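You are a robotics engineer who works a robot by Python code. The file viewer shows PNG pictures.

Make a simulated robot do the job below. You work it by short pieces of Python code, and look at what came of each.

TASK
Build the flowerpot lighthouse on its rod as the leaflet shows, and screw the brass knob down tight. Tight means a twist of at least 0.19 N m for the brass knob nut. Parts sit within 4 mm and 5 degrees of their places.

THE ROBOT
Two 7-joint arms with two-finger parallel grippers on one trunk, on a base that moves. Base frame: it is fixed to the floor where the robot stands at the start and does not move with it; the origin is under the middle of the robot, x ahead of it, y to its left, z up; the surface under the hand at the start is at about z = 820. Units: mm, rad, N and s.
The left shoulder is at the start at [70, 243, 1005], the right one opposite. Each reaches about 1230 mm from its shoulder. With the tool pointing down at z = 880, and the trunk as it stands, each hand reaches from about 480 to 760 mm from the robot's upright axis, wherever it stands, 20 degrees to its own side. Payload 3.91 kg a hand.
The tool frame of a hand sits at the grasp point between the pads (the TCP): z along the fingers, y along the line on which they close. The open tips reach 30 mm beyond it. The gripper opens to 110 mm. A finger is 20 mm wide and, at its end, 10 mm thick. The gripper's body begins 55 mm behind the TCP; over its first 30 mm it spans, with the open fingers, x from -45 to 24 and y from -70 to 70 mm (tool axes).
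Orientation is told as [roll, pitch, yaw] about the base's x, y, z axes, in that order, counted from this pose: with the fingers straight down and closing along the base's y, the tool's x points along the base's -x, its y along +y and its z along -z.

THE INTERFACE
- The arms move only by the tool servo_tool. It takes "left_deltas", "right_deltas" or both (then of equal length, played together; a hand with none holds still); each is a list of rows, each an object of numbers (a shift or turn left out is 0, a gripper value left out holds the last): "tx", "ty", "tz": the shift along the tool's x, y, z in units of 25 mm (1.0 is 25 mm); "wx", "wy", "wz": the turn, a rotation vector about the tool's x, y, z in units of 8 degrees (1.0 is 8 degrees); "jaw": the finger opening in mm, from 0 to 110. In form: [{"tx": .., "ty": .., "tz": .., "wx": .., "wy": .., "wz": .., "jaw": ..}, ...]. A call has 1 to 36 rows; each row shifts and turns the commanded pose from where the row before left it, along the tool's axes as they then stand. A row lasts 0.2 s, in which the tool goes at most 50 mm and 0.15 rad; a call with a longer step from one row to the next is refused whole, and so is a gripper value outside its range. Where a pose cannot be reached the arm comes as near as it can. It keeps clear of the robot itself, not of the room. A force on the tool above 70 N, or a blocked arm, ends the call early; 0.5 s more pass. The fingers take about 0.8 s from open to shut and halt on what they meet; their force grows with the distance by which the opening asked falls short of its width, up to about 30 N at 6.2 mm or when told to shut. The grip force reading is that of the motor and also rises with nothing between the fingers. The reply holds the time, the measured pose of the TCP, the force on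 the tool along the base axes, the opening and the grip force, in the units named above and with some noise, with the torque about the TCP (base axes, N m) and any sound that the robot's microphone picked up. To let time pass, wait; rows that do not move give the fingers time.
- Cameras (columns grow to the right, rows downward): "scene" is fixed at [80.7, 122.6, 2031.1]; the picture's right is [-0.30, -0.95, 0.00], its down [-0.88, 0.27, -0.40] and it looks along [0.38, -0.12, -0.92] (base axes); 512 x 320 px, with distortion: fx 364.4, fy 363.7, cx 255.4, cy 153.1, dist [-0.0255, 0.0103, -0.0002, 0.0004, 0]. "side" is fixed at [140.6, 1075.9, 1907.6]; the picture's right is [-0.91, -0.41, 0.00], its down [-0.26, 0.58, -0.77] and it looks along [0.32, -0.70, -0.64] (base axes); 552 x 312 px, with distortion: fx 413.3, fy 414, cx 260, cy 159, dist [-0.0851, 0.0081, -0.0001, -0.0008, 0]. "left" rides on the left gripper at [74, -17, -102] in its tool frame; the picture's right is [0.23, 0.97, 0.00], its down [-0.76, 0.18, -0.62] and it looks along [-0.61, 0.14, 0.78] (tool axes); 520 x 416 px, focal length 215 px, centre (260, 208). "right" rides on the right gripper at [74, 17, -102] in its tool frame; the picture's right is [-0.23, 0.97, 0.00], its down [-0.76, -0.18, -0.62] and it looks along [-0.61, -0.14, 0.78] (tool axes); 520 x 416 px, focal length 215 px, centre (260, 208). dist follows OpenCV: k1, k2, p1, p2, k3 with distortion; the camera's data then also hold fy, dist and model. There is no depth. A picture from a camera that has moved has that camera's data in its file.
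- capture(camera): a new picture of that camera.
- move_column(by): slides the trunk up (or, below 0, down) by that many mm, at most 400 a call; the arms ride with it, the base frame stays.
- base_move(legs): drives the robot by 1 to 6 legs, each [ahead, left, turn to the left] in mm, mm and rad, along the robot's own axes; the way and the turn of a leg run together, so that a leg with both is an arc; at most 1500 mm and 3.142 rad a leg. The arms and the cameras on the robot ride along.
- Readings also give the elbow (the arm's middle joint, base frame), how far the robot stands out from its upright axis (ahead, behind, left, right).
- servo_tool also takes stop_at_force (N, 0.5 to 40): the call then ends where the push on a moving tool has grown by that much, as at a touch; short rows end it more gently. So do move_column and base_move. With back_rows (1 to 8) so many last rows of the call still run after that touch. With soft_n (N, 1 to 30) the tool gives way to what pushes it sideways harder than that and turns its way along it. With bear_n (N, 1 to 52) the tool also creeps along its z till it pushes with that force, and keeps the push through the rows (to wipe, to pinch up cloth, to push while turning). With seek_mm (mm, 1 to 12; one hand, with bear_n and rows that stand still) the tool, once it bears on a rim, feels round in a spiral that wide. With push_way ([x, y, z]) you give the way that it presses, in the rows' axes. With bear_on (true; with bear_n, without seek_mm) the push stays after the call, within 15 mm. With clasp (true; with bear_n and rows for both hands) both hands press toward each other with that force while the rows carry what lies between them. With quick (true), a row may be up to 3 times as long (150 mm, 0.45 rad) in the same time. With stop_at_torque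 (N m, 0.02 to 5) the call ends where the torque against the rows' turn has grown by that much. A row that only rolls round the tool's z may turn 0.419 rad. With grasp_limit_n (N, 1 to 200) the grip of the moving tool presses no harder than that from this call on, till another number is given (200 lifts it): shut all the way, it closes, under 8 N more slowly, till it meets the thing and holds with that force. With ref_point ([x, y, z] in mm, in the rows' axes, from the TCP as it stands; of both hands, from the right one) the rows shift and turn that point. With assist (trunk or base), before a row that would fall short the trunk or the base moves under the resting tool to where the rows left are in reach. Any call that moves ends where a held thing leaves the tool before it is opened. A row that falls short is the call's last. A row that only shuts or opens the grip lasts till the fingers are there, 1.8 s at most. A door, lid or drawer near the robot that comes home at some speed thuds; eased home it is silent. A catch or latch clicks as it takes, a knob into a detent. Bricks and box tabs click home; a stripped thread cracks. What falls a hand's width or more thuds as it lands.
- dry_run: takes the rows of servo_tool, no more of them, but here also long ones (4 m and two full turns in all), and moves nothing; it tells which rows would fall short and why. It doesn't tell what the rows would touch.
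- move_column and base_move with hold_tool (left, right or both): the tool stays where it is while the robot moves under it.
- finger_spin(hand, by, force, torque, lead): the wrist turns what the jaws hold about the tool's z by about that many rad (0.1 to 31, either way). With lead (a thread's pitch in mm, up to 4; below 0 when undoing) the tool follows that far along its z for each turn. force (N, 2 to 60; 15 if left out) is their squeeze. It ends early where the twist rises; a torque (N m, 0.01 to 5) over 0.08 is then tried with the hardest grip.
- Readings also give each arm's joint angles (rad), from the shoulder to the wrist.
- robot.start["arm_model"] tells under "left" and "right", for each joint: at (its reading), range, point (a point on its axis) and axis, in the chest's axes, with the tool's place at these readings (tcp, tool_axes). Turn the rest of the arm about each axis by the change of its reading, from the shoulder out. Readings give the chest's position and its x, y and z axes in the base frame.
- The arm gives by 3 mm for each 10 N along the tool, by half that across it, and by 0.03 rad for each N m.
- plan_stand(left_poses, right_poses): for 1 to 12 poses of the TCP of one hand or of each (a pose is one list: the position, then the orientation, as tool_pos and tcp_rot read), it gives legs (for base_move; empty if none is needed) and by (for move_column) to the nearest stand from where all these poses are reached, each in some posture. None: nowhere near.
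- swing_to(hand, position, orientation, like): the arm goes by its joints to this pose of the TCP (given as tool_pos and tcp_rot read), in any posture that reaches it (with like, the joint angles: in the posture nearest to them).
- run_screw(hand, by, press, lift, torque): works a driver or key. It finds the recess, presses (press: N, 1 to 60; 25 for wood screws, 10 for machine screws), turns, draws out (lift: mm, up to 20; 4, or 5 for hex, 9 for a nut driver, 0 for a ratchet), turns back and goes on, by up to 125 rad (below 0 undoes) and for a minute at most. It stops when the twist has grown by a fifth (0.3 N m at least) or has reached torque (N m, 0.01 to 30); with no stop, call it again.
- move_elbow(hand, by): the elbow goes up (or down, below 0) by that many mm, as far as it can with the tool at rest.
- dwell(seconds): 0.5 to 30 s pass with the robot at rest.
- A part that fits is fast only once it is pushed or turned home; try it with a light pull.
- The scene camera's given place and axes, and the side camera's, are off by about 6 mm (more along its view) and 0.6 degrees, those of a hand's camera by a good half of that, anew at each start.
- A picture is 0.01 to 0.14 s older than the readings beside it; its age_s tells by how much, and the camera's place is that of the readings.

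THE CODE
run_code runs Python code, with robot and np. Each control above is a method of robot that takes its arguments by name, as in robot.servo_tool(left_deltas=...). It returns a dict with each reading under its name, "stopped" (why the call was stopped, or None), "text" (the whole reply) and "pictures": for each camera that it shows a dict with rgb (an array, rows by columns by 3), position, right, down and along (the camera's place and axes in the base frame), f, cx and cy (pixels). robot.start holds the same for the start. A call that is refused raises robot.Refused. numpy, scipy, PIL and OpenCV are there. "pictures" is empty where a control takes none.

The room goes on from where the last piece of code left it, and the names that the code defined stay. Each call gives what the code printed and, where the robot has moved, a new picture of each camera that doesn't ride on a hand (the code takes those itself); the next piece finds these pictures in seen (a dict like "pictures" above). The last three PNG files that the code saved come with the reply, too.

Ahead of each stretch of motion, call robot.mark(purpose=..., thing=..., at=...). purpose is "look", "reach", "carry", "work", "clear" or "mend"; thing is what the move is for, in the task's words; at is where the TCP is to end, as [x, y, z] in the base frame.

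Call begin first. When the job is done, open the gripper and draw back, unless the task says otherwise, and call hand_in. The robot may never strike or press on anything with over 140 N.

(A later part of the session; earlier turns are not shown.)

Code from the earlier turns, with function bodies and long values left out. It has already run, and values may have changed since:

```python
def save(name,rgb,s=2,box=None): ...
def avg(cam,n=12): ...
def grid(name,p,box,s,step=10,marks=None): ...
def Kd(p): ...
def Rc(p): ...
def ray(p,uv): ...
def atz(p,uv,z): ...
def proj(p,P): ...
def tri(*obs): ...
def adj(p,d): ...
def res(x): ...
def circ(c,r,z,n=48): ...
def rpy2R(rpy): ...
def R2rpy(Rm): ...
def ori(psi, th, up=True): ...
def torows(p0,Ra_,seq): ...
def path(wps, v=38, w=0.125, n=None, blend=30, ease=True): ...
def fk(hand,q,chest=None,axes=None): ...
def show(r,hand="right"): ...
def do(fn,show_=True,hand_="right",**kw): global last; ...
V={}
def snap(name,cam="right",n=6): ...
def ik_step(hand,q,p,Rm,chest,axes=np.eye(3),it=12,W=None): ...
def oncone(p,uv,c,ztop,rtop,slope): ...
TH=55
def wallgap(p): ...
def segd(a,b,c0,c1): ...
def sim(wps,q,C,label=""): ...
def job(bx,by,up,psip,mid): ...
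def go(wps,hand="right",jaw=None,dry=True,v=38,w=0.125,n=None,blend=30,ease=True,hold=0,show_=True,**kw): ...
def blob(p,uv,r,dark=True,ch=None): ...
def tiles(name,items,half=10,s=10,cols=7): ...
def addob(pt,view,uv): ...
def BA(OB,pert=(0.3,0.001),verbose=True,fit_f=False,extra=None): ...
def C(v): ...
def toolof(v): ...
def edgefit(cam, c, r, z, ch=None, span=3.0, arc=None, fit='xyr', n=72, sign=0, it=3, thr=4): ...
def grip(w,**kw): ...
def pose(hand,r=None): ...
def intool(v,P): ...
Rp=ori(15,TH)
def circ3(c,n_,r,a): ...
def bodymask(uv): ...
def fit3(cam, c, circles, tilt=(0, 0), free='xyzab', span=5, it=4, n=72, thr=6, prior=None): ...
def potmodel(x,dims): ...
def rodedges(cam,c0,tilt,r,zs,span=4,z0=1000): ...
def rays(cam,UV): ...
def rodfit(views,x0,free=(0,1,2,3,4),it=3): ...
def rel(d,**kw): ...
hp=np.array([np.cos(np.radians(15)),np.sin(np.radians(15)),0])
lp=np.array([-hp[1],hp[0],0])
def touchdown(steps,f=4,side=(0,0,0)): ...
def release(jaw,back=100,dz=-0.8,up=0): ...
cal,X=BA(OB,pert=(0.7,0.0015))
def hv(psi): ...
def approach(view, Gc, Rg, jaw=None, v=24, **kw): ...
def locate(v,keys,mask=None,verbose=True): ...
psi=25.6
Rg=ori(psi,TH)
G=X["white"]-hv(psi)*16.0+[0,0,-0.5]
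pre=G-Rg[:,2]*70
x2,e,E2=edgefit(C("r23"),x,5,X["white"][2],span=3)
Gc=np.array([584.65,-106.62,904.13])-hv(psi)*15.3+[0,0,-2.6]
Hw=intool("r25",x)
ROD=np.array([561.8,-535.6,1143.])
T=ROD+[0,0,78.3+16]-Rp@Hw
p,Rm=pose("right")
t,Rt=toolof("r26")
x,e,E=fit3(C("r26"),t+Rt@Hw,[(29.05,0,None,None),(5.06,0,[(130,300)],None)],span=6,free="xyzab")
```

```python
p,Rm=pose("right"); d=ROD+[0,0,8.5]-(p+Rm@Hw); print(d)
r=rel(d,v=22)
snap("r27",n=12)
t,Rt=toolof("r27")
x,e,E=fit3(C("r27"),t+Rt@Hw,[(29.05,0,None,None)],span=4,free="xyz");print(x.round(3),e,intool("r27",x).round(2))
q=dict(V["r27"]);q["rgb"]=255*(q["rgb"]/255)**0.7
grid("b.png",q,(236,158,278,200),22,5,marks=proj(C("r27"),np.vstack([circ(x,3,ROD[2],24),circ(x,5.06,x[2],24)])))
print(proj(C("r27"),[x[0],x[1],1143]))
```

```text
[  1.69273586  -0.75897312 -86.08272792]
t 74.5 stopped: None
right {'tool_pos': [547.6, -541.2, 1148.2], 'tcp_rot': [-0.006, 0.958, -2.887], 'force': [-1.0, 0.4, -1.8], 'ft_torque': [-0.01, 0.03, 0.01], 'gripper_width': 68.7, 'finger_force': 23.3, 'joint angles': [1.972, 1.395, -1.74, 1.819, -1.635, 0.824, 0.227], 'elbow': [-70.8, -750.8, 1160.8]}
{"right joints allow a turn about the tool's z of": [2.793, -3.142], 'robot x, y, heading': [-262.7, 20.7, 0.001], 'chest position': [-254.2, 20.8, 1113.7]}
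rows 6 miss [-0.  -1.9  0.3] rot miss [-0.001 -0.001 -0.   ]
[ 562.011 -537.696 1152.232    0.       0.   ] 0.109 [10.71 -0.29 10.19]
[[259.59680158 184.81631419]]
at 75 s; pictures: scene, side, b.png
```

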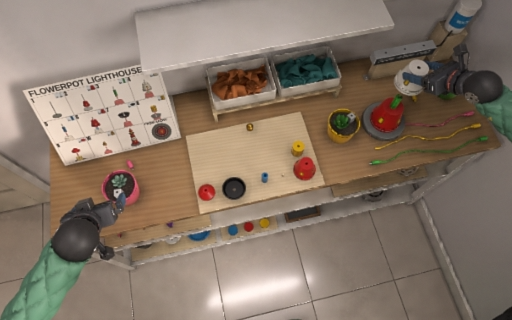

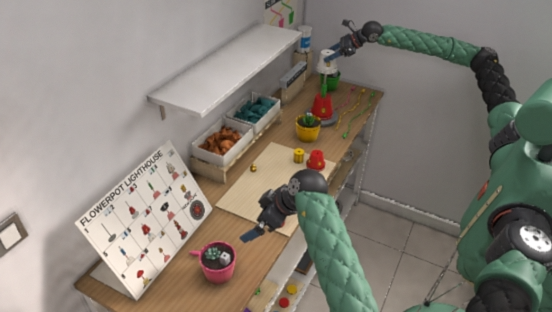

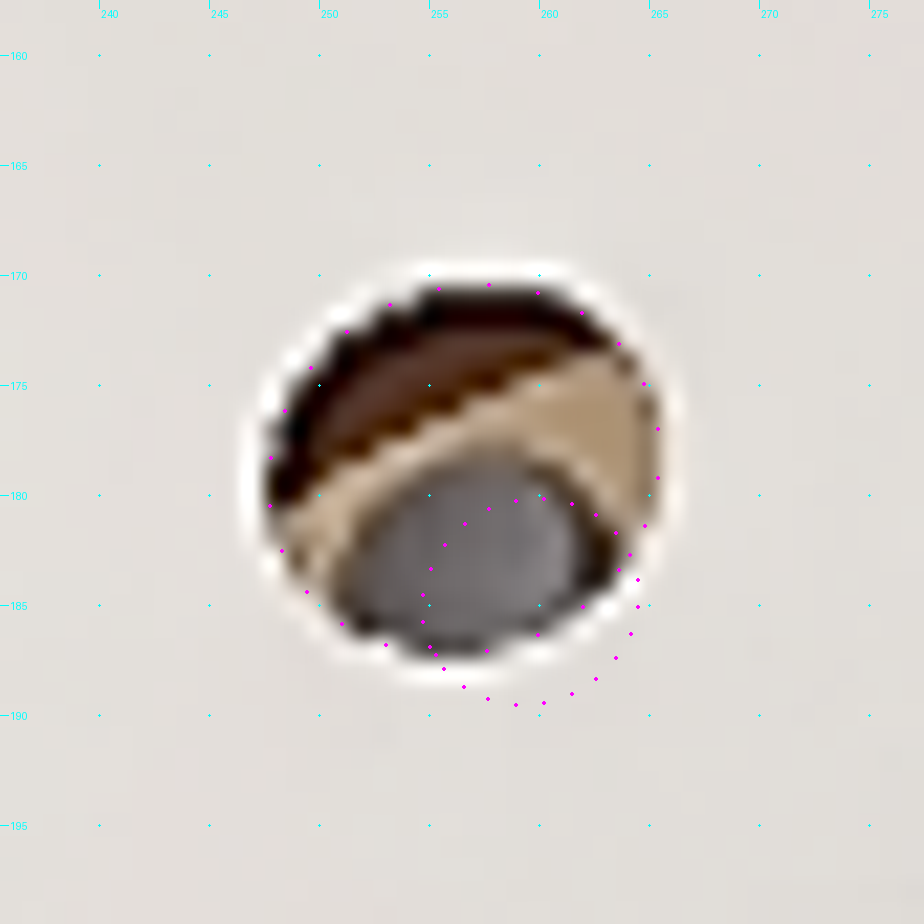

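```python
tip=atz(C("r27"),(256.9,183.5),1143); d=np.r_[tip[:2]-x[:2],0]; print(tip,d)
r=touchdown([0.5,1.5,2,2,2,3,4,5],3.5,side=d)
snap("r28",n=8)
t,Rt=toolof("r28")
x,e,E=fit3(C("r28"),t+Rt@Hw,[(29.05,0,None,None)],span=4,free="xyz");print(x.round(3),e,intool("r28",x).round(2))
grid("b.png",V["r28"],(226,148,288,210),14,5,marks=proj(C("r28"),np.vstack([circ(x,3,ROD[2],24),circ(x,5.06,x[2],24)])))
```

```text
[ 562.74915556 -535.92518876 1143.        ] [0.73814218 1.77070278 0.        ]
t 76.6 stopped: None
right {'tool_pos': [548.2, -538.1, 1128.4], 'tcp_rot': [-0.006, 0.958, -2.885], 'force': [0.5, -0.2, -1.9], 'ft_torque': [-0.01, 0.05, 0.01], 'gripper_width': 68.7, 'finger_force': 23.6, 'joint angles': [1.944, 1.4, -1.745, 1.831, -1.66, 0.794, 0.241], 'elbow': [-74.0, -750.7, 1158.4]}
{"right joints allow a turn about the tool's z of": [2.618, -3.142], 'robot x, y, heading': [-262.7, 20.7, 0.001], 'chest position': [-254.2, 20.8, 1113.7]}
[ 563.03  -534.027 1131.286    0.       0.   ] 0.098 [10.67 -0.32 10.24]
at 77 s; pictures: scene, side, b.png
```

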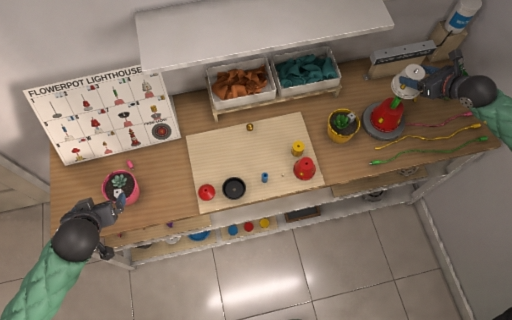

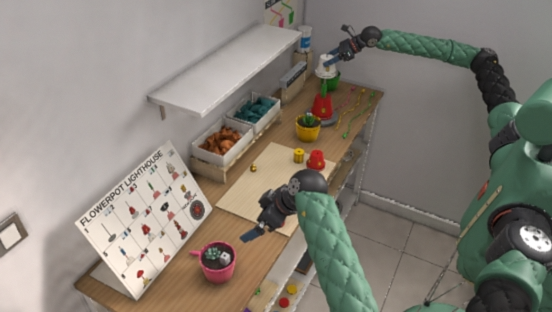

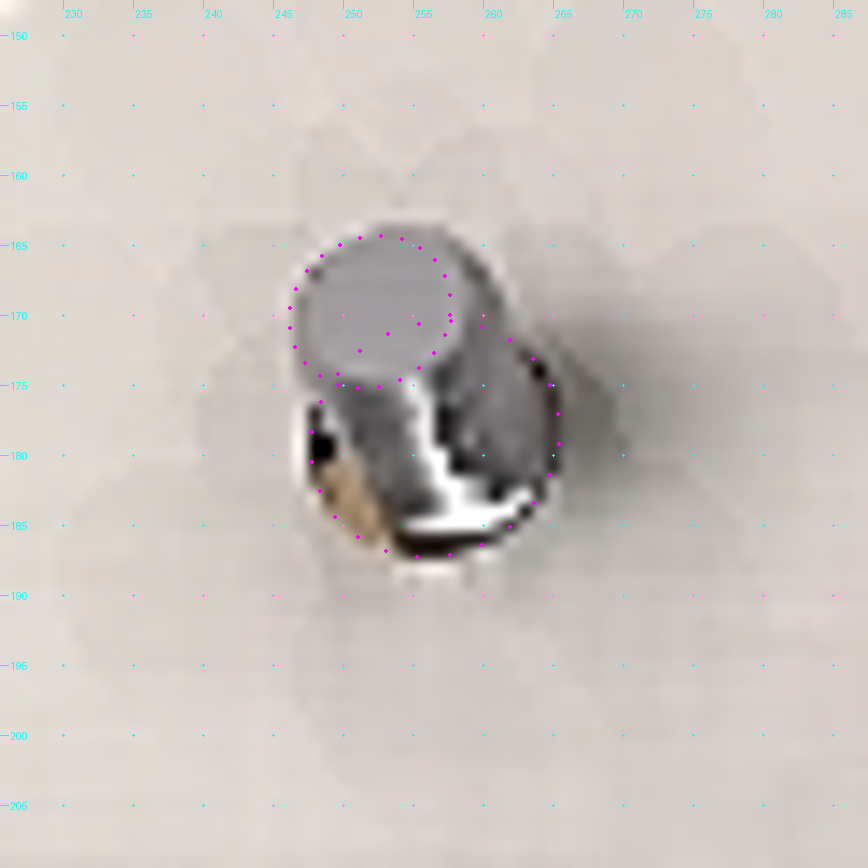

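```python
r=rel([0,-0.4,-122],v=17,soft_n=2)
snap("r29",n=8)
t,Rt=toolof("r29")
x,e,E=fit3(C("r29"),t+Rt@Hw,[(29.05,0,None,None),(5.06,0,[(130,300)],None)],span=4,free="xyzab");print(x.round(3),e,intool("r29",x).round(2))
r=touchdown([2.5,2.5,1.5,1.2,1.2,1.2,1.2,1.2,1.2],4)
snap("r30",n=8)
t,Rt=toolof("r30")
x,e,E=fit3(C("r30"),t+Rt@Hw,[(29.05,0,None,None),(5.06,0,[(130,300)],None)],span=4,free="xyzab");print(x.round(3),e,intool("r30",x).round(2))
grid("a.png",V["r30"],(170,100,360,260),6,20,marks=E)
```

```text
t 78.8 stopped: None
right {'tool_pos': [547.1, -538.4, 1005.9], 'tcp_rot': [-0.004, 0.958, -2.885], 'force': [-0.6, 0.8, -2.9], 'ft_torque': [-0.01, 0.01, 0.0], 'gripper_width': 68.7, 'finger_force': 23.9, 'joint angles': [1.773, 1.422, -1.78, 1.859, -1.792, 0.609, 0.302], 'elbow': [-81.7, -753.1, 1131.9]}
{"right joints allow a turn about the tool's z of": [2.618, -3.316], 'robot x, y, heading': [-262.7, 20.7, 0.001], 'chest position': [-254.3, 20.7, 1113.7]}
rows 9 miss [-0.8  0.   0.1] rot miss [-0.001 -0.001 -0.002]
[ 562.475 -534.591 1009.86     0.006   -0.006] 0.106 [10.7  -0.24 10.18]
t 81.0 stopped: stopped in row 8 (right hand): the force on the tool changed by as much as was asked; the commanded pose now lies on the row's line, as far along as the tool got
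right {'tool_pos': [547.9, -539.3, 997.3], 'tcp_rot': [-0.006, 0.958, -2.887], 'force': [-0.5, 0.9, -1.2], 'ft_torque': [-0.02, 0.0, 0.0], 'gripper_width': 68.7, 'finger_force': 24.1, 'joint angles': [1.758, 1.422, -1.782, 1.857, -1.799, 0.595, 0.305], 'elbow': [-82.0, -751.4, 1128.1]}
{"right joints allow a turn about the tool's z of": [2.618, -3.316], 'robot x, y, heading': [-262.7, 20.7, 0.003], 'chest position': [-254.5, 21.0, 1113.6], 'stopped in row 8 (right hand)': "the force on the tool changed by as much as was asked; the commanded pose now lies on the row's line, as far along as the tool got"}
[ 563.023 -535.226 1001.214    0.005   -0.006] 0.109 [10.68 -0.27 10.19]
at 81 s; pictures: scene, side, a.png
```

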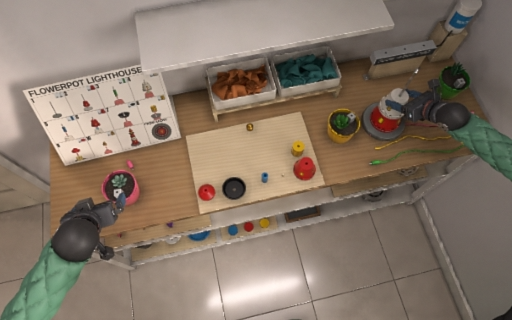

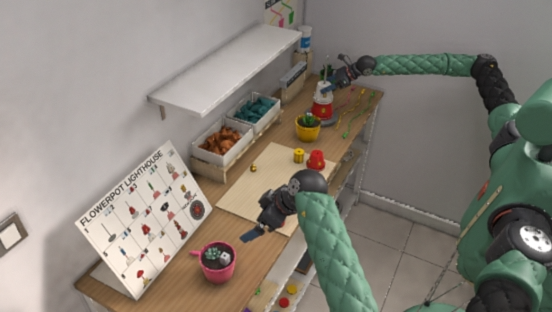

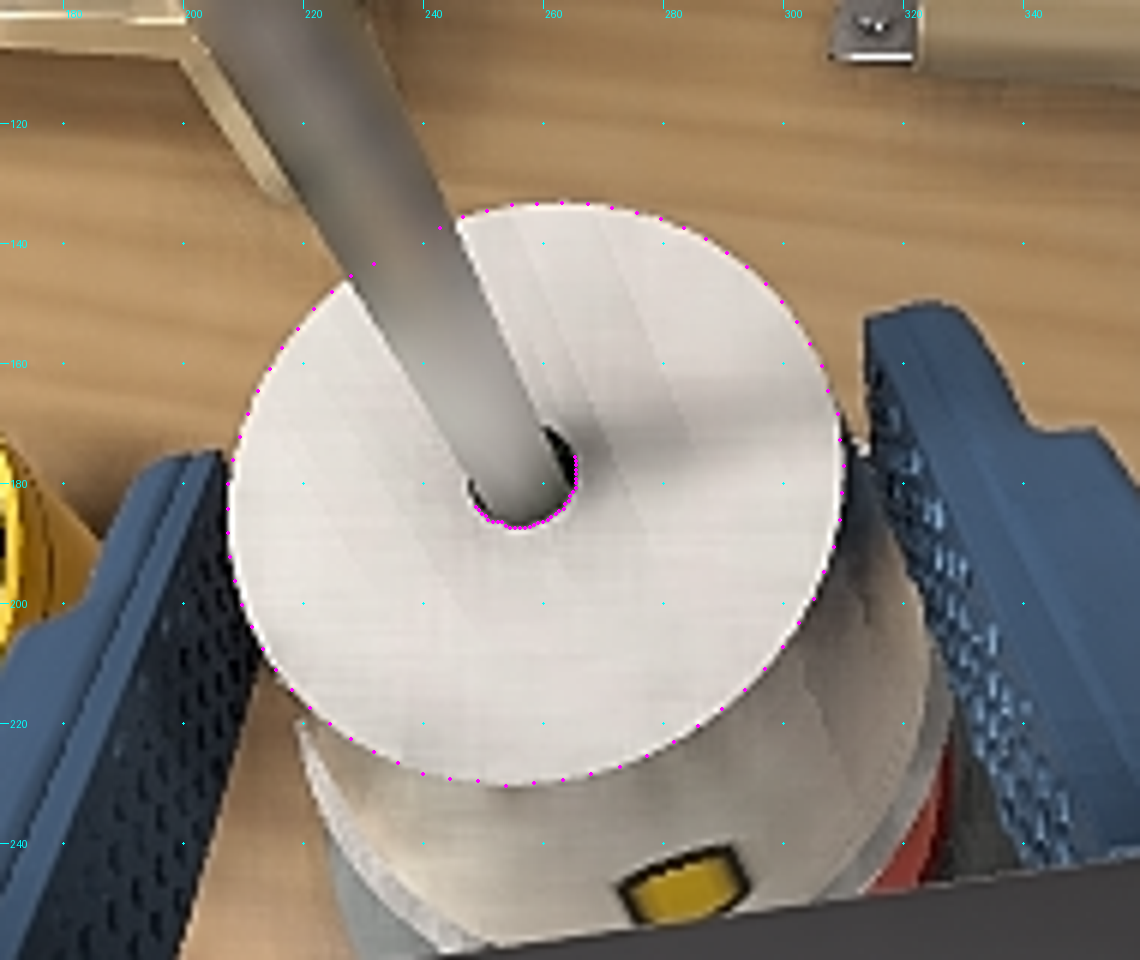

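```python
p,Rm=pose("right")
robot.mark(purpose="clear",thing="white pot",at=[float(v) for v in (p-Rm[:,2]*85)])
r=release(90,85)
snap("r31",n=8)
x,e,E=fit3(C("r31"),[561.5,-535.5,1000.5],[(29.05,0,None,None)],span=5,free="xyzab",n=144);print(x.round(3),e)
grid("a.png",V["r31"],(0,0,520,300),3,20,marks=E)
assert abs(x[2]-1000.5)<3
Rg=Rp; G=X["blue"]-hp*8.2+[0,0,-10.3]; pre=G-Rg[:,2]*70
robot.mark(purpose="reach",thing="blue spacer",at=[float(v) for v in G])
r=go([((440,-300,1010),Rg),(pre+[-5,-50,40],Rg),(pre,Rg)],jaw=42,blend=35)
snap("r32",n=8)
x,e,E=fit3(C("r32"),X["blue"],[(11,0,None,None),(5.7,0,None,None)],span=5,free="xy");print(x.round(2),e)
grid("b.png",V["r32"],(0,0,520,300),3,20,marks=E)
```

```text
t 83.9 stopped: None
right {'tool_pos': [479.9, -556.8, 1044.0], 'tcp_rot': [-0.007, 0.958, -2.886], 'force': [-0.2, 0.1, 0.5], 'ft_torque': [0.0, -0.01, 0.01], 'gripper_width': 89.7, 'finger_force': 0.1, 'joint angles': [1.791, 1.55, -1.707, 1.967, -1.731, 0.698, 0.243], 'elbow': [-146.3, -762.5, 1121.3]}
{"right joints allow a turn about the tool's z of": [2.618, -3.142], 'robot x, y, heading': [-262.7, 20.7, 0.001], 'chest position': [-255.9, 20.2, 1113.7]}
[ 561.019 -535.692 1000.293    0.002   -0.002] 0.089
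t 88.3 stopped: None
right {'tool_pos': [415.7, -56.2, 903.6], 'tcp_rot': [0.011, 0.959, -2.872], 'force': [0.0, -1.0, 0.5], 'ft_torque': [-0.01, -0.01, -0.01], 'gripper_width': 41.4, 'finger_force': 0.1, 'joint angles': [1.527, 0.808, -1.763, 2.334, -2.726, 1.257, 1.517], 'elbow': [204.5, -593.1, 1093.2]}
{"right joints allow a turn about the tool's z of": [2.269, -5.236], 'robot x, y, heading': [-262.6, 20.8, 0.003], 'chest position': [-254.0, 20.6, 1116.0]}
rows 16 miss [ 1.8 -0.4  1.1] rot miss [-0.006 -0.    -0.001]
[480.1  -39.3  872.96   0.     0.  ] 0.131
at 88 s; pictures: scene, side, a.png, b.png
```

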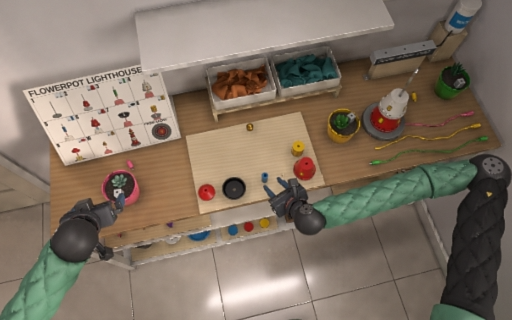

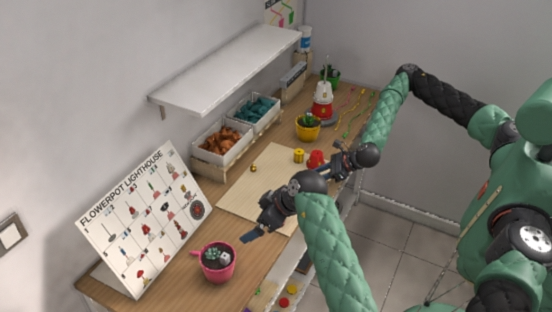

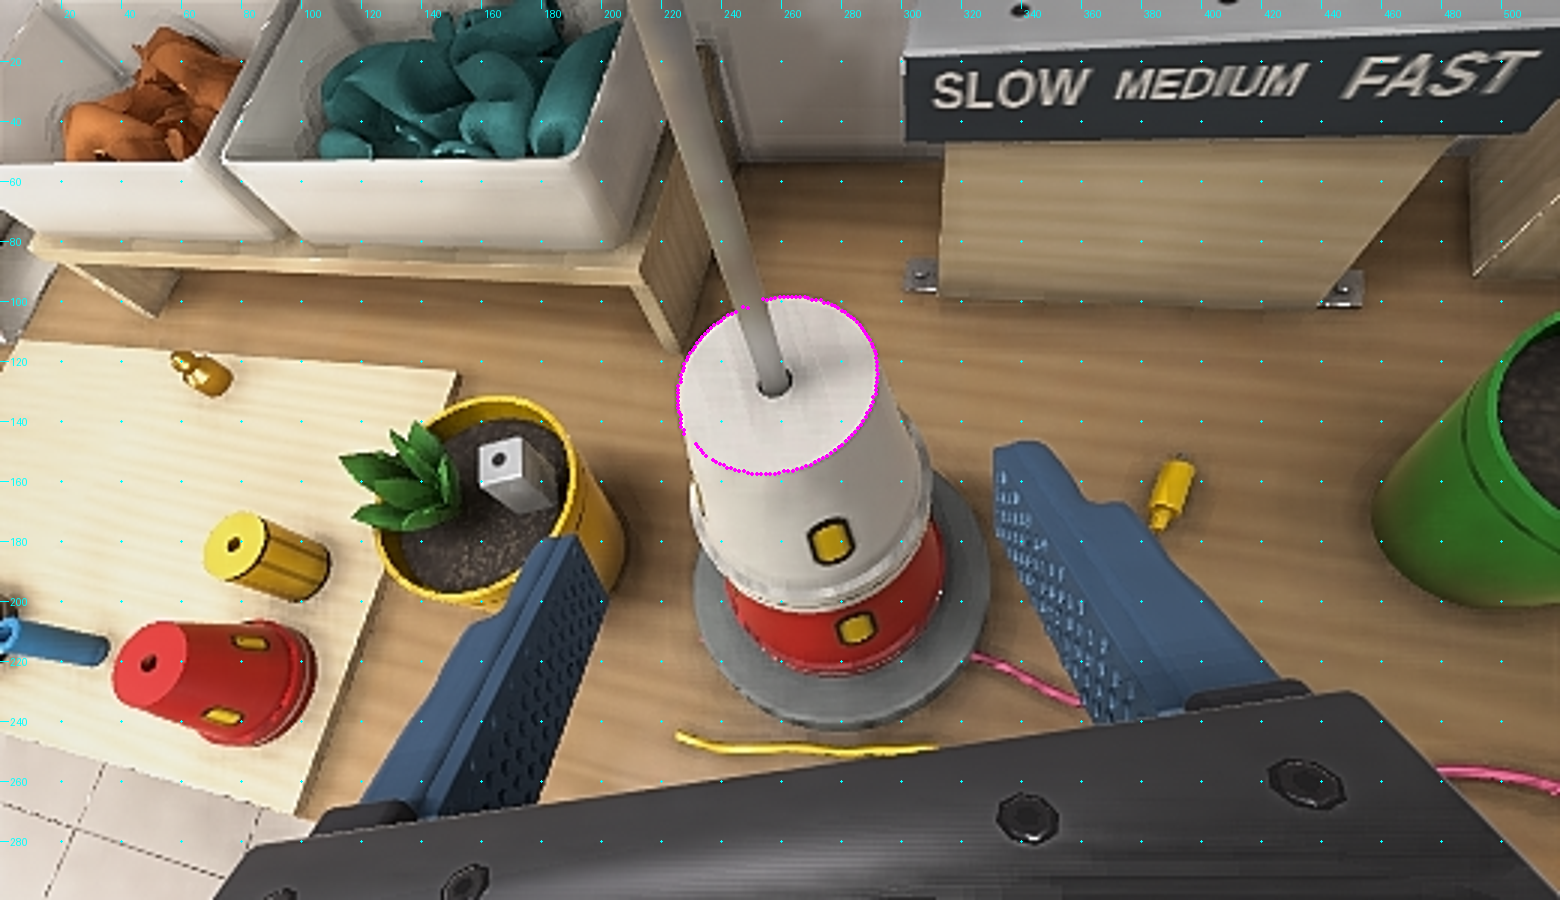

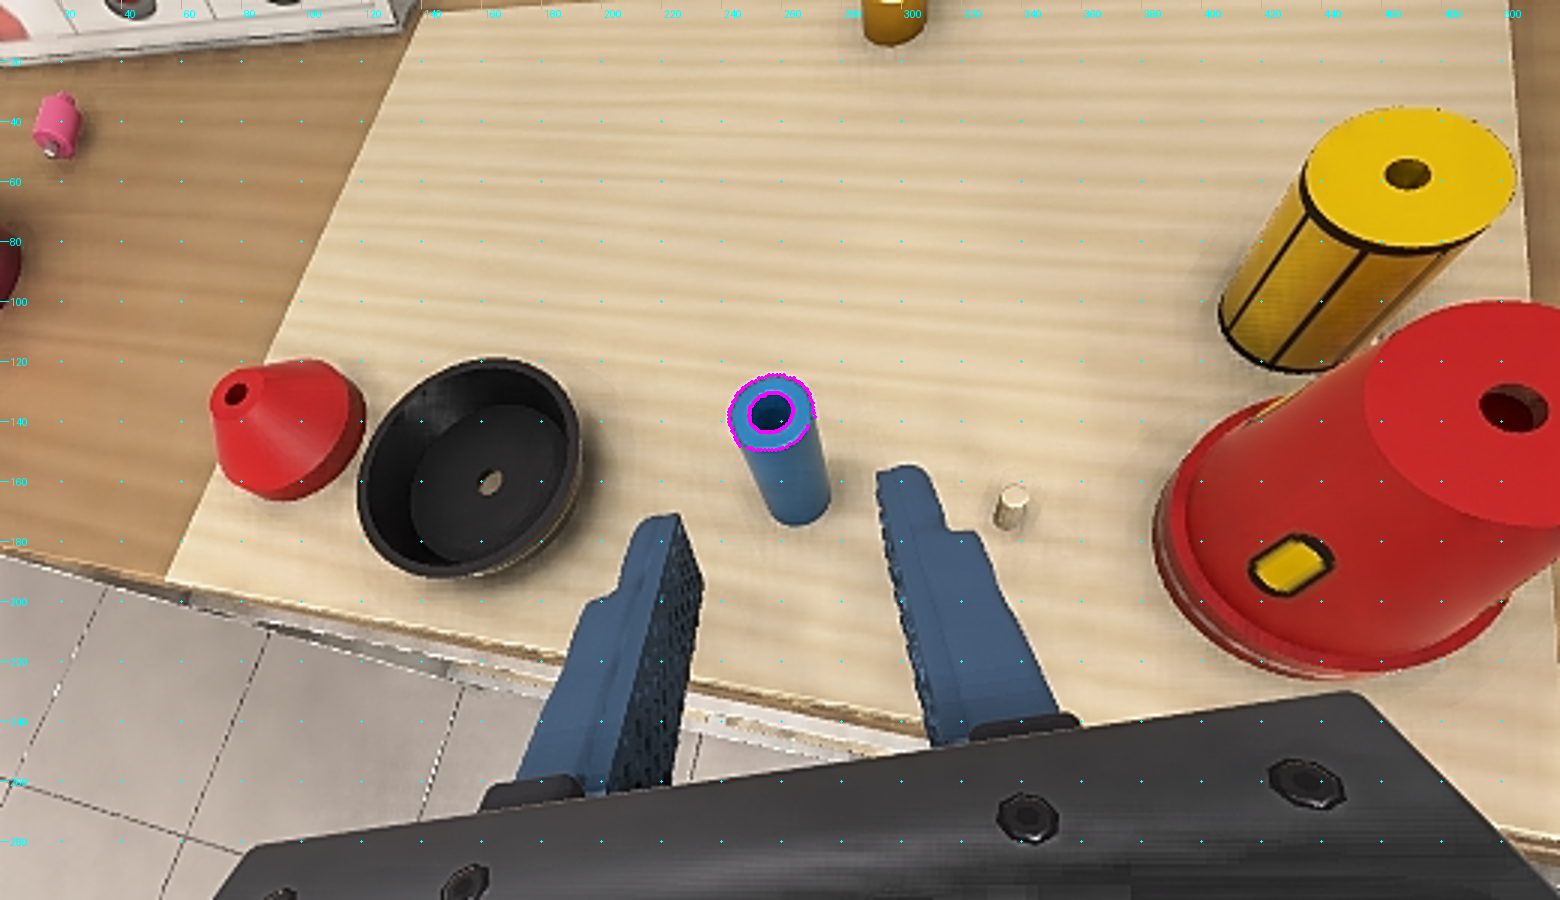

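```python
Gc=x[:3]-hp*8.2+[0,0,-10.0]
r=approach("r32",Gc,Rg)
snap("r33",n=6)
x,e,E=fit3(C("r33"),X["blue"],[(11,0,None,None),(5.7,0,None,None)],span=6,free="xy");print(x.round(2),e,intool("r33",x).round(2))
assert abs(intool("r33",x)[1])<2.5
r=grip(0,grasp_limit_n=14)
snap("r34",n=6)
x,e,E=fit3(C("r34"),x[:3],[(11,0,None,None),(5.7,0,None,None)],span=4,free="xyz");print(x.round(2),e,intool("r34",x).round(2))
assert 19<r["right_gripper_width"]<23
Hg=intool("r34",x); Lg=47.3
T=ROD+[0,0,Lg+7]-Rp@Hg; St=T+lp*45-hp*5
robot.mark(purpose="carry",thing="blue spacer",at=[float(T[0]),float(T[1]),1038])
p,Rm=pose("right")
r=go([(p+[0,0,115],Rm),(St+lp*70+[0,0,3],Rp),(St,Rp)],blend=45)
snap("r35",n=10)
t,Rt=toolof("r35")
x,e,E=fit3(C("r35"),t+Rt@Hg,[(11,0,None,None),(5.7,0,None,None)],span=4,free="xyz");print(x.round(2),e,intool("r35",x).round(2))
grid("b.png",V["r35"],(210,140,350,260),8,10,marks=np.vstack([E,proj(C("r35"),circ(x,11,x[2]-Lg)),proj(C("r35"),circ(ROD,3,1143,16))]))
```

```text
t 89.8 stopped: None
right {'tool_pos': [472.0, -39.8, 862.2], 'tcp_rot': [0.0, 0.961, -2.883], 'force': [0.0, -0.2, -0.2], 'ft_torque': [-0.01, -0.02, 0.02], 'gripper_width': 41.4, 'finger_force': 0.0, 'joint angles': [1.487, 0.749, -1.782, 2.19, -2.77, 1.169, 1.515], 'elbow': [222.9, -563.4, 1074.0]}
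{"right joints allow a turn about the tool's z of": [2.094, -5.236], 'robot x, y, heading': [-262.7, 20.7, 0.001], 'chest position': [-253.1, 21.7, 1114.4]}
rows 5 miss [-0.1  0.8 -0.8] rot miss [-0.    -0.    -0.002]
[477.73 -38.82 872.96   0.     0.  ] 0.16 [13.31 -0.06 -0.49]
t 91.5 stopped: None
right {'tool_pos': [471.6, -39.7, 861.9], 'tcp_rot': [0.0, 0.959, -2.884], 'force': [-0.2, -0.5, 2.0], 'mean force': [0.1, 0.12, 0.31], 'ft_torque': [0.0, -0.01, -0.01], 'gripper_width': 20.8, 'finger_force': 11.7, 'joint angles': [1.485, 0.749, -1.778, 2.19, -2.768, 1.169, 1.513], 'elbow': [222.9, -563.4, 1074.0]}
{"right joints allow a turn about the tool's z of": [2.094, -5.236], 'robot x, y, heading': [-262.7, 20.7, 0.001], 'chest position': [-253.3, 21.7, 1114.4]}
[478.3  -39.51 872.87   0.     0.  ] 0.187 [13.92 -0.21 -0.54]
t 96.4 stopped: None
right {'tool_pos': [539.7, -494.9, 1186.1], 'tcp_rot': [0.002, 0.966, -2.878], 'force': [0.6, 0.2, -0.5], 'ft_torque': [-0.02, -0.01, -0.02], 'gripper_width': 20.8, 'finger_force': 11.9, 'joint angles': [1.923, 1.363, -1.616, 1.873, -1.691, 0.897, 0.326], 'elbow': [-54.6, -743.8, 1163.0]}
{"right joints allow a turn about the tool's z of": [2.618, -3.316], 'robot x, y, heading': [-262.7, 20.7, 0.001], 'chest position': [-254.6, 19.6, 1111.7]}
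rows 19 miss [ 1.2  0.  -0.8] rot miss [ 0.    -0.005  0.003]
[ 546.17 -493.87 1195.51    0.      0.  ] 0.24 [13.9  -0.26 -0.55]
at 96 s; pictures: scene, side, b.png
```

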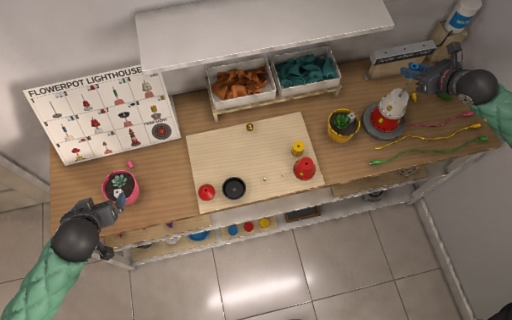

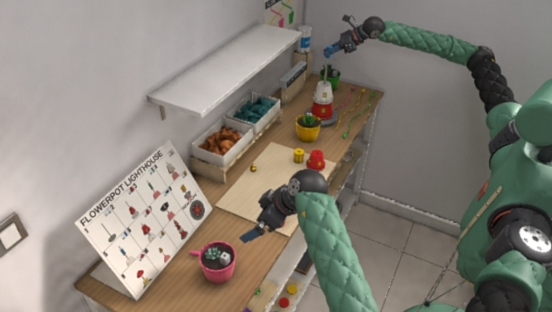

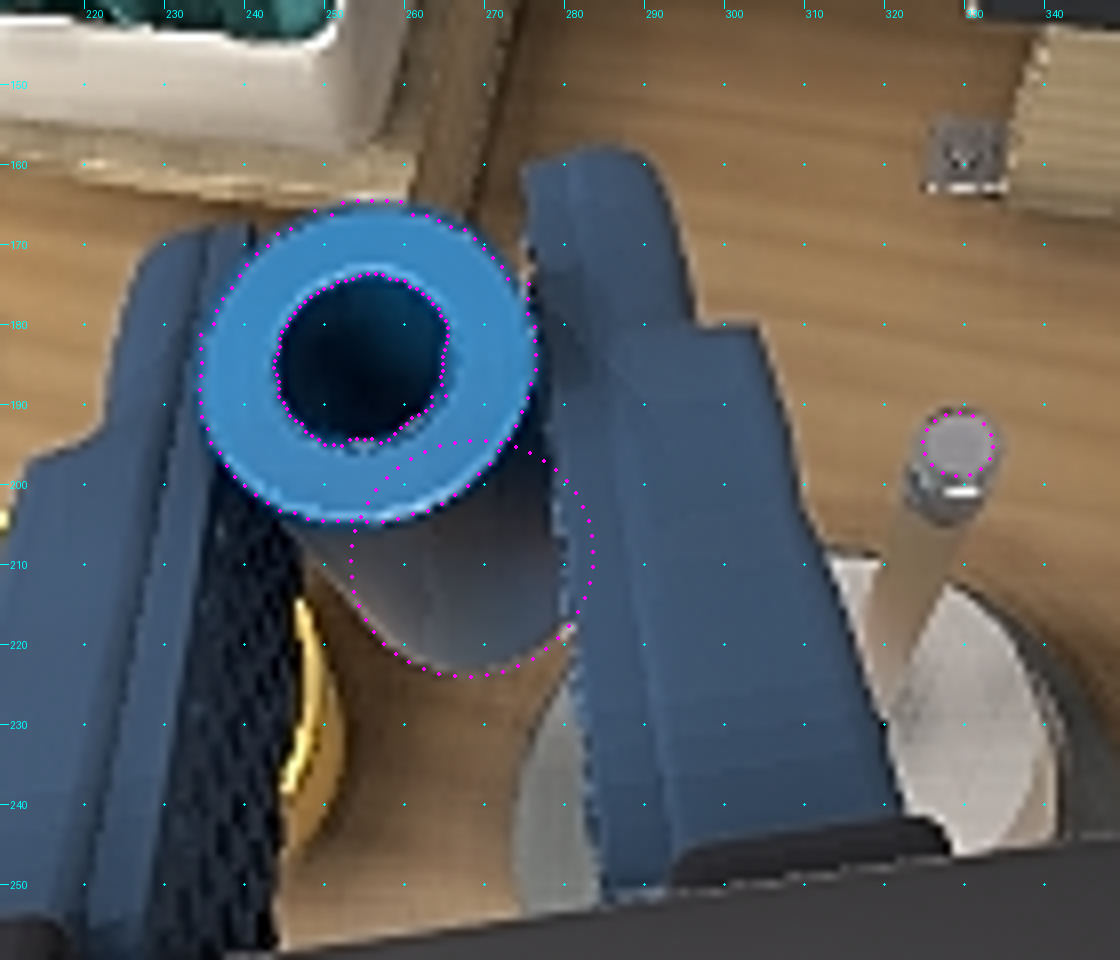

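```python
LM=["dot1","dot2","dot3","yellow","small","roof"]
xt,e,E=edgefit(C("r35"),atz(C("r35"),(329.2,194.8),1143),3,1143,span=1.5,fit="xy");print(xt.round(2),e)
xbot,e,E2=edgefit(C("r35"),x,11,x[2]-Lg,span=2,arc=[(120,250)],fit="xy",n=144);print(xbot.round(2),e)
q=locate("r35",LM); tipW=atz(q,proj(C("r35"),xt[:3])[0],1143); print("tip in map",tipW)
d=np.r_[xt[:2]-(x[:2]+xbot[:2])/2,1143+5-(x[2]-Lg)];print(d)
r=rel(d,v=16)
snap("r36",n=10)
q=locate("r36",LM)
xs,e,E=fit3(q,toolof("r36")[0]+toolof("r36")[1]@intool("r35",x),[(11,0,None,None),(5.7,0,None,None)],span=3,free="xyz");print(xs.round(2),e)
dd=tipW[:2]-xs[:2]-(xbot[:2]-x[:2])/2; print("off",dd)
grid("b.png",V["r36"],(210,140,350,260),8,10,marks=np.vstack([E,proj(q,np.vstack([circ(tipW,4,z,12) for z in (1143,1100,1060)]))]))
```

```text
[ 561.73 -535.8  1143.      3.  ] 0.2063510374194067
[ 546.53 -493.44 1148.21   11.  ] 0.15634351256911308
r35 located by ['dot1', 'dot2', 'dot3', 'yellow', 'small', 'roof'] shift [0.31 0.25 1.27] res [0.04 0.05 0.08 0.04 0.13 0.07]
tip in map [ 562.7025583  -535.77271263 1143.        ]
[ 15.38639401 -42.14602697  -0.20755191]
t 97.7 stopped: None
right {'tool_pos': [553.1, -536.5, 1184.1], 'tcp_rot': [0.001, 0.966, -2.878], 'force': [0.4, -0.6, -0.1], 'ft_torque': [-0.02, 0.01, 0.03], 'gripper_width': 20.8, 'finger_force': 12.0, 'joint angles': [1.899, 1.37, -1.597, 1.789, -1.623, 0.887, 0.211], 'elbow': [-57.5, -745.0, 1157.5]}
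{"right joints allow a turn about the tool's z of": [2.793, -3.142], 'robot x, y, heading': [-262.7, 20.7, 0.003], 'chest position': [-254.5, 19.4, 1111.7]}
rows 5 miss [-1.3  0.2 -0.7] rot miss [ 0.    -0.    -0.001]
r36 located by ['dot1', 'dot2', 'dot3', 'yellow', 'small', 'roof'] shift [ 0.18 -0.2   0.52] res [0.14 0.06 0.09 0.13 0.25 0.17]
[ 561.23 -536.18 1195.73    0.      0.  ] 0.276
off [1.29667191 0.19326094]
at 98 s; pictures: scene, side, b.png
```

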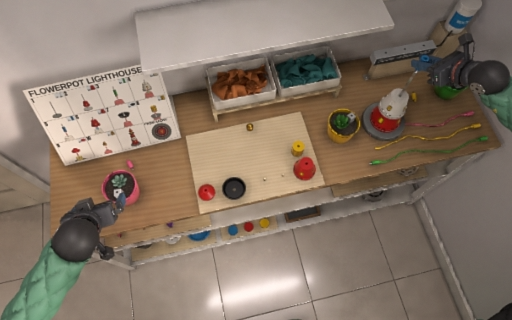

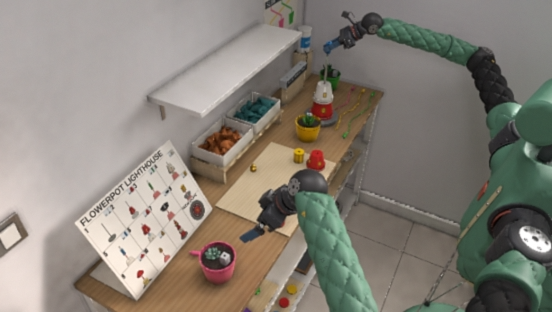

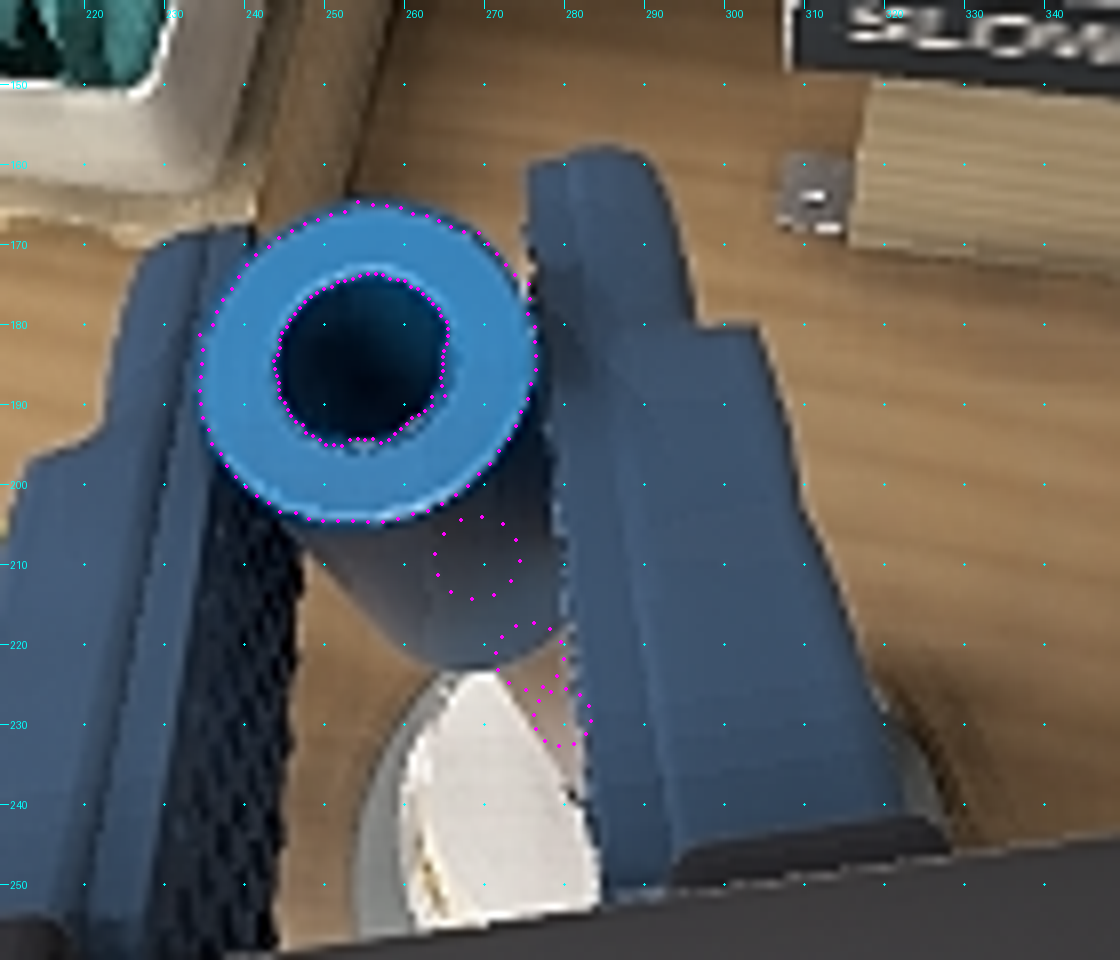

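```python
r=touchdown([1.5,2,2,2,3,4,5,5],3,side=(1.0,0.15,0))
assert r["stopped"] is None
r=rel([-0.3,0,-116],v=17,soft_n=2)
r=touchdown([2.5,2,1.2,1.2,1.2,1.2,1.2,1.2],3.5)
snap("r37",n=8)
t,Rt=toolof("r37")
x,e,E=fit3(C("r37"),t+Rt@Hg,[(11,0,None,None),(5.7,0,[(130,300)],None)],span=4,free="xyz");print(x.round(2),e,intool("r37",x).round(2))
grid("b.png",V["r37"],(170,120,360,280),6,10,marks=np.vstack([E,proj(C("r37"),circ(x,11,x[2]-Lg))]))
```

```text
t 99.8 stopped: None
right {'tool_pos': [555.3, -536.4, 1158.4], 'tcp_rot': [0.001, 0.966, -2.879], 'force': [-0.6, 0.5, 0.1], 'ft_torque': [0.01, -0.02, 0.01], 'gripper_width': 20.8, 'finger_force': 11.6, 'joint angles': [1.902, 1.377, -1.646, 1.801, -1.639, 0.843, 0.22], 'elbow': [-60.7, -746.9, 1153.8]}
{"right joints allow a turn about the tool's z of": [2.793, -3.142], 'robot x, y, heading': [-262.7, 20.7, 0.001], 'chest position': [-254.6, 19.5, 1111.7]}
t 101.9 stopped: None
right {'tool_pos': [555.1, -536.3, 1042.7], 'tcp_rot': [0.001, 0.966, -2.878], 'force': [-0.1, 0.2, -0.4], 'ft_torque': [0.01, 0.0, -0.03], 'gripper_width': 20.8, 'finger_force': 11.6, 'joint angles': [1.744, 1.41, -1.679, 1.843, -1.754, 0.668, 0.271], 'elbow': [-75.5, -749.7, 1128.4]}
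{"right joints allow a turn about the tool's z of": [2.618, -3.142], 'robot x, y, heading': [-262.7, 20.7, 0.003], 'chest position': [-254.6, 19.3, 1111.7]}
rows 9 miss [-0.7 -0.2 -0.2] rot miss [-0.001  0.001  0.001]
t 104.0 stopped: stopped in row 8 (right hand): the force on the tool changed by as much as was asked; the commanded pose now lies on the row's line, as far along as the tool got
right {'tool_pos': [554.4, -537.0, 1035.8], 'tcp_rot': [0.001, 0.966, -2.878], 'force': [-0.1, -0.5, 0.7], 'ft_torque': [0.0, 0.01, 0.01], 'gripper_width': 20.8, 'finger_force': 11.8, 'joint angles': [1.73, 1.414, -1.679, 1.845, -1.761, 0.656, 0.272], 'elbow': [-71.7, -749.9, 1126.3]}
{"right joints allow a turn about the tool's z of": [2.618, -3.142], 'robot x, y, heading': [-262.7, 20.7, 0.003], 'chest position': [-254.6, 19.5, 1111.6], 'stopped in row 8 (right hand)': "the force on the tool changed by as much as was asked; the commanded pose now lies on the row's line, as far along as the tool got"}
[ 562.81 -535.47 1047.89    0.      0.  ] 0.322 [14.08 -0.24 -0.6 ]
at 104 s; pictures: scene, side, b.png
```

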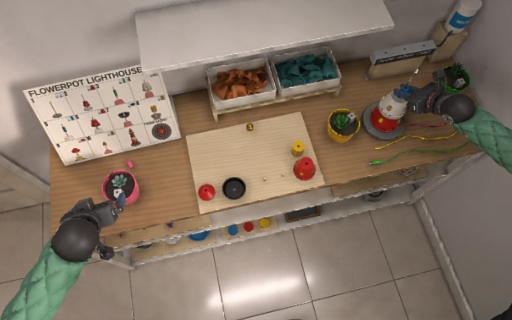

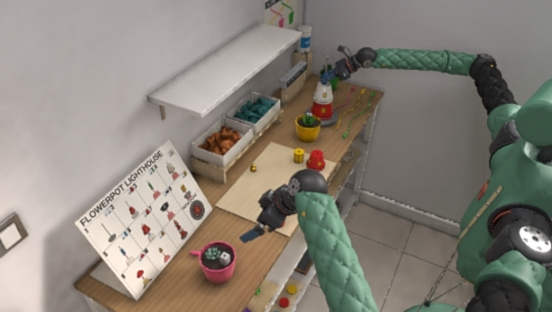

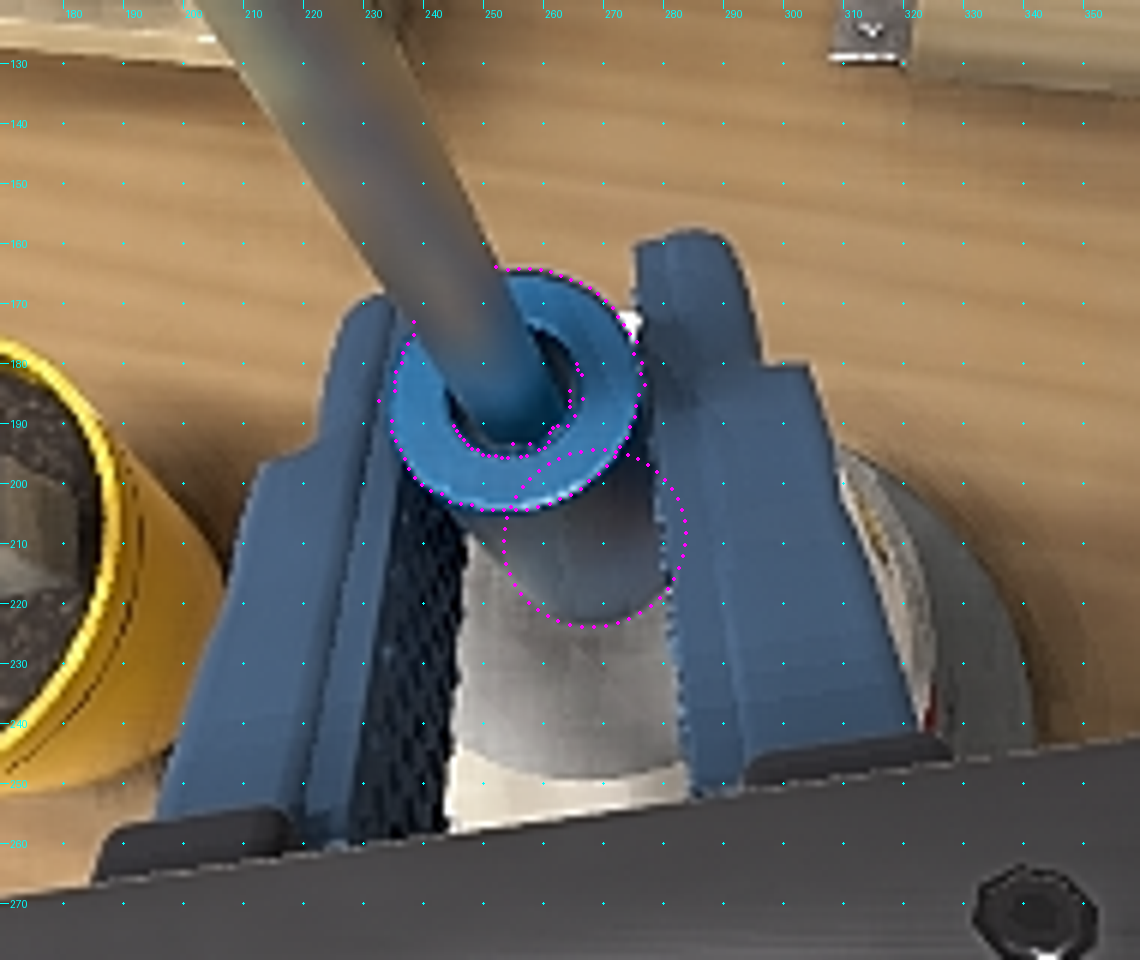

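```python
p,Rm=pose("right")
robot.mark(purpose="clear",thing="blue spacer",at=[float(v) for v in (p-Rm[:,2]*85)])
r=release(46,85)
snap("r38",n=8)
x,e,E=fit3(C("r38"),[561.5,-535.5,1000.5],[(29.05,0,None,None)],span=5,free="xyz",n=144);print(x.round(2),e)
x2,e,E2=fit3(C("r38"),[561.5,-535.5,1047],[(11,0,None,None)],span=5,free="xyz");print(x2.round(2),e)
grid("a.png",V["r38"],(0,0,520,300),3,20,marks=np.vstack([E,E2]))
psi=30.4; Rg=ori(psi,TH); G=X["small"]-hv(psi)*15.3+[0,0,1.5]; pre=G-Rg[:,2]*70
robot.mark(purpose="reach",thing="small red pot",at=[float(v) for v in G])
r=go([((440,-380,1040),ori(22,TH)),(pre+[-8,-30,35],Rg),(pre,Rg)],jaw=78,blend=40)
snap("r39",n=8)
x,e,E=fit3(C("r39"),X["small"],[(23.35,0,None,None),(5.06,0,None,None)],span=5,free="xy");print(x.round(2),e)
grid("b.png",V["r39"],(0,0,520,300),3,20,marks=E)
```

```text
t 106.4 stopped: None
right {'tool_pos': [486.7, -555.8, 1083.5], 'tcp_rot': [-0.002, 0.967, -2.879], 'force': [-0.7, -0.2, 0.3], 'ft_torque': [0.0, -0.02, 0.0], 'gripper_width': 46.0, 'finger_force': 0.0, 'joint angles': [1.763, 1.534, -1.604, 1.95, -1.693, 0.757, 0.223], 'elbow': [-138.3, -757.7, 1119.2]}
{"right joints allow a turn about the tool's z of": [2.793, -3.142], 'robot x, y, heading': [-262.7, 20.7, 0.001], 'chest position': [-255.6, 20.5, 1112.0]}
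[ 562.16 -536.44 1001.17    0.      0.  ] 0.135
[ 561.89 -536.9  1047.91    0.      0.  ] 0.181
t 109.9 stopped: None
right {'tool_pos': [404.7, -218.6, 931.2], 'tcp_rot': [-0.001, 0.961, -2.613], 'force': [-0.4, -0.3, -1.4], 'ft_torque': [0.0, 0.0, -0.02], 'gripper_width': 77.7, 'finger_force': 0.0, 'joint angles': [1.541, 1.253, -1.703, 2.356, -2.431, 0.73, 0.951], 'elbow': [8.9, -726.5, 1102.7]}
{"right joints allow a turn about the tool's z of": [2.269, -4.363], 'robot x, y, heading': [-262.7, 20.7, 0.003], 'chest position': [-254.3, 19.7, 1111.5]}
rows 12 miss [-1.9  0.4 -0.9] rot miss [-0.     0.001 -0.002]
[ 469.7  -184.08  890.11    0.      0.  ] 0.102
at 110 s; pictures: scene, side, a.png, b.png
```

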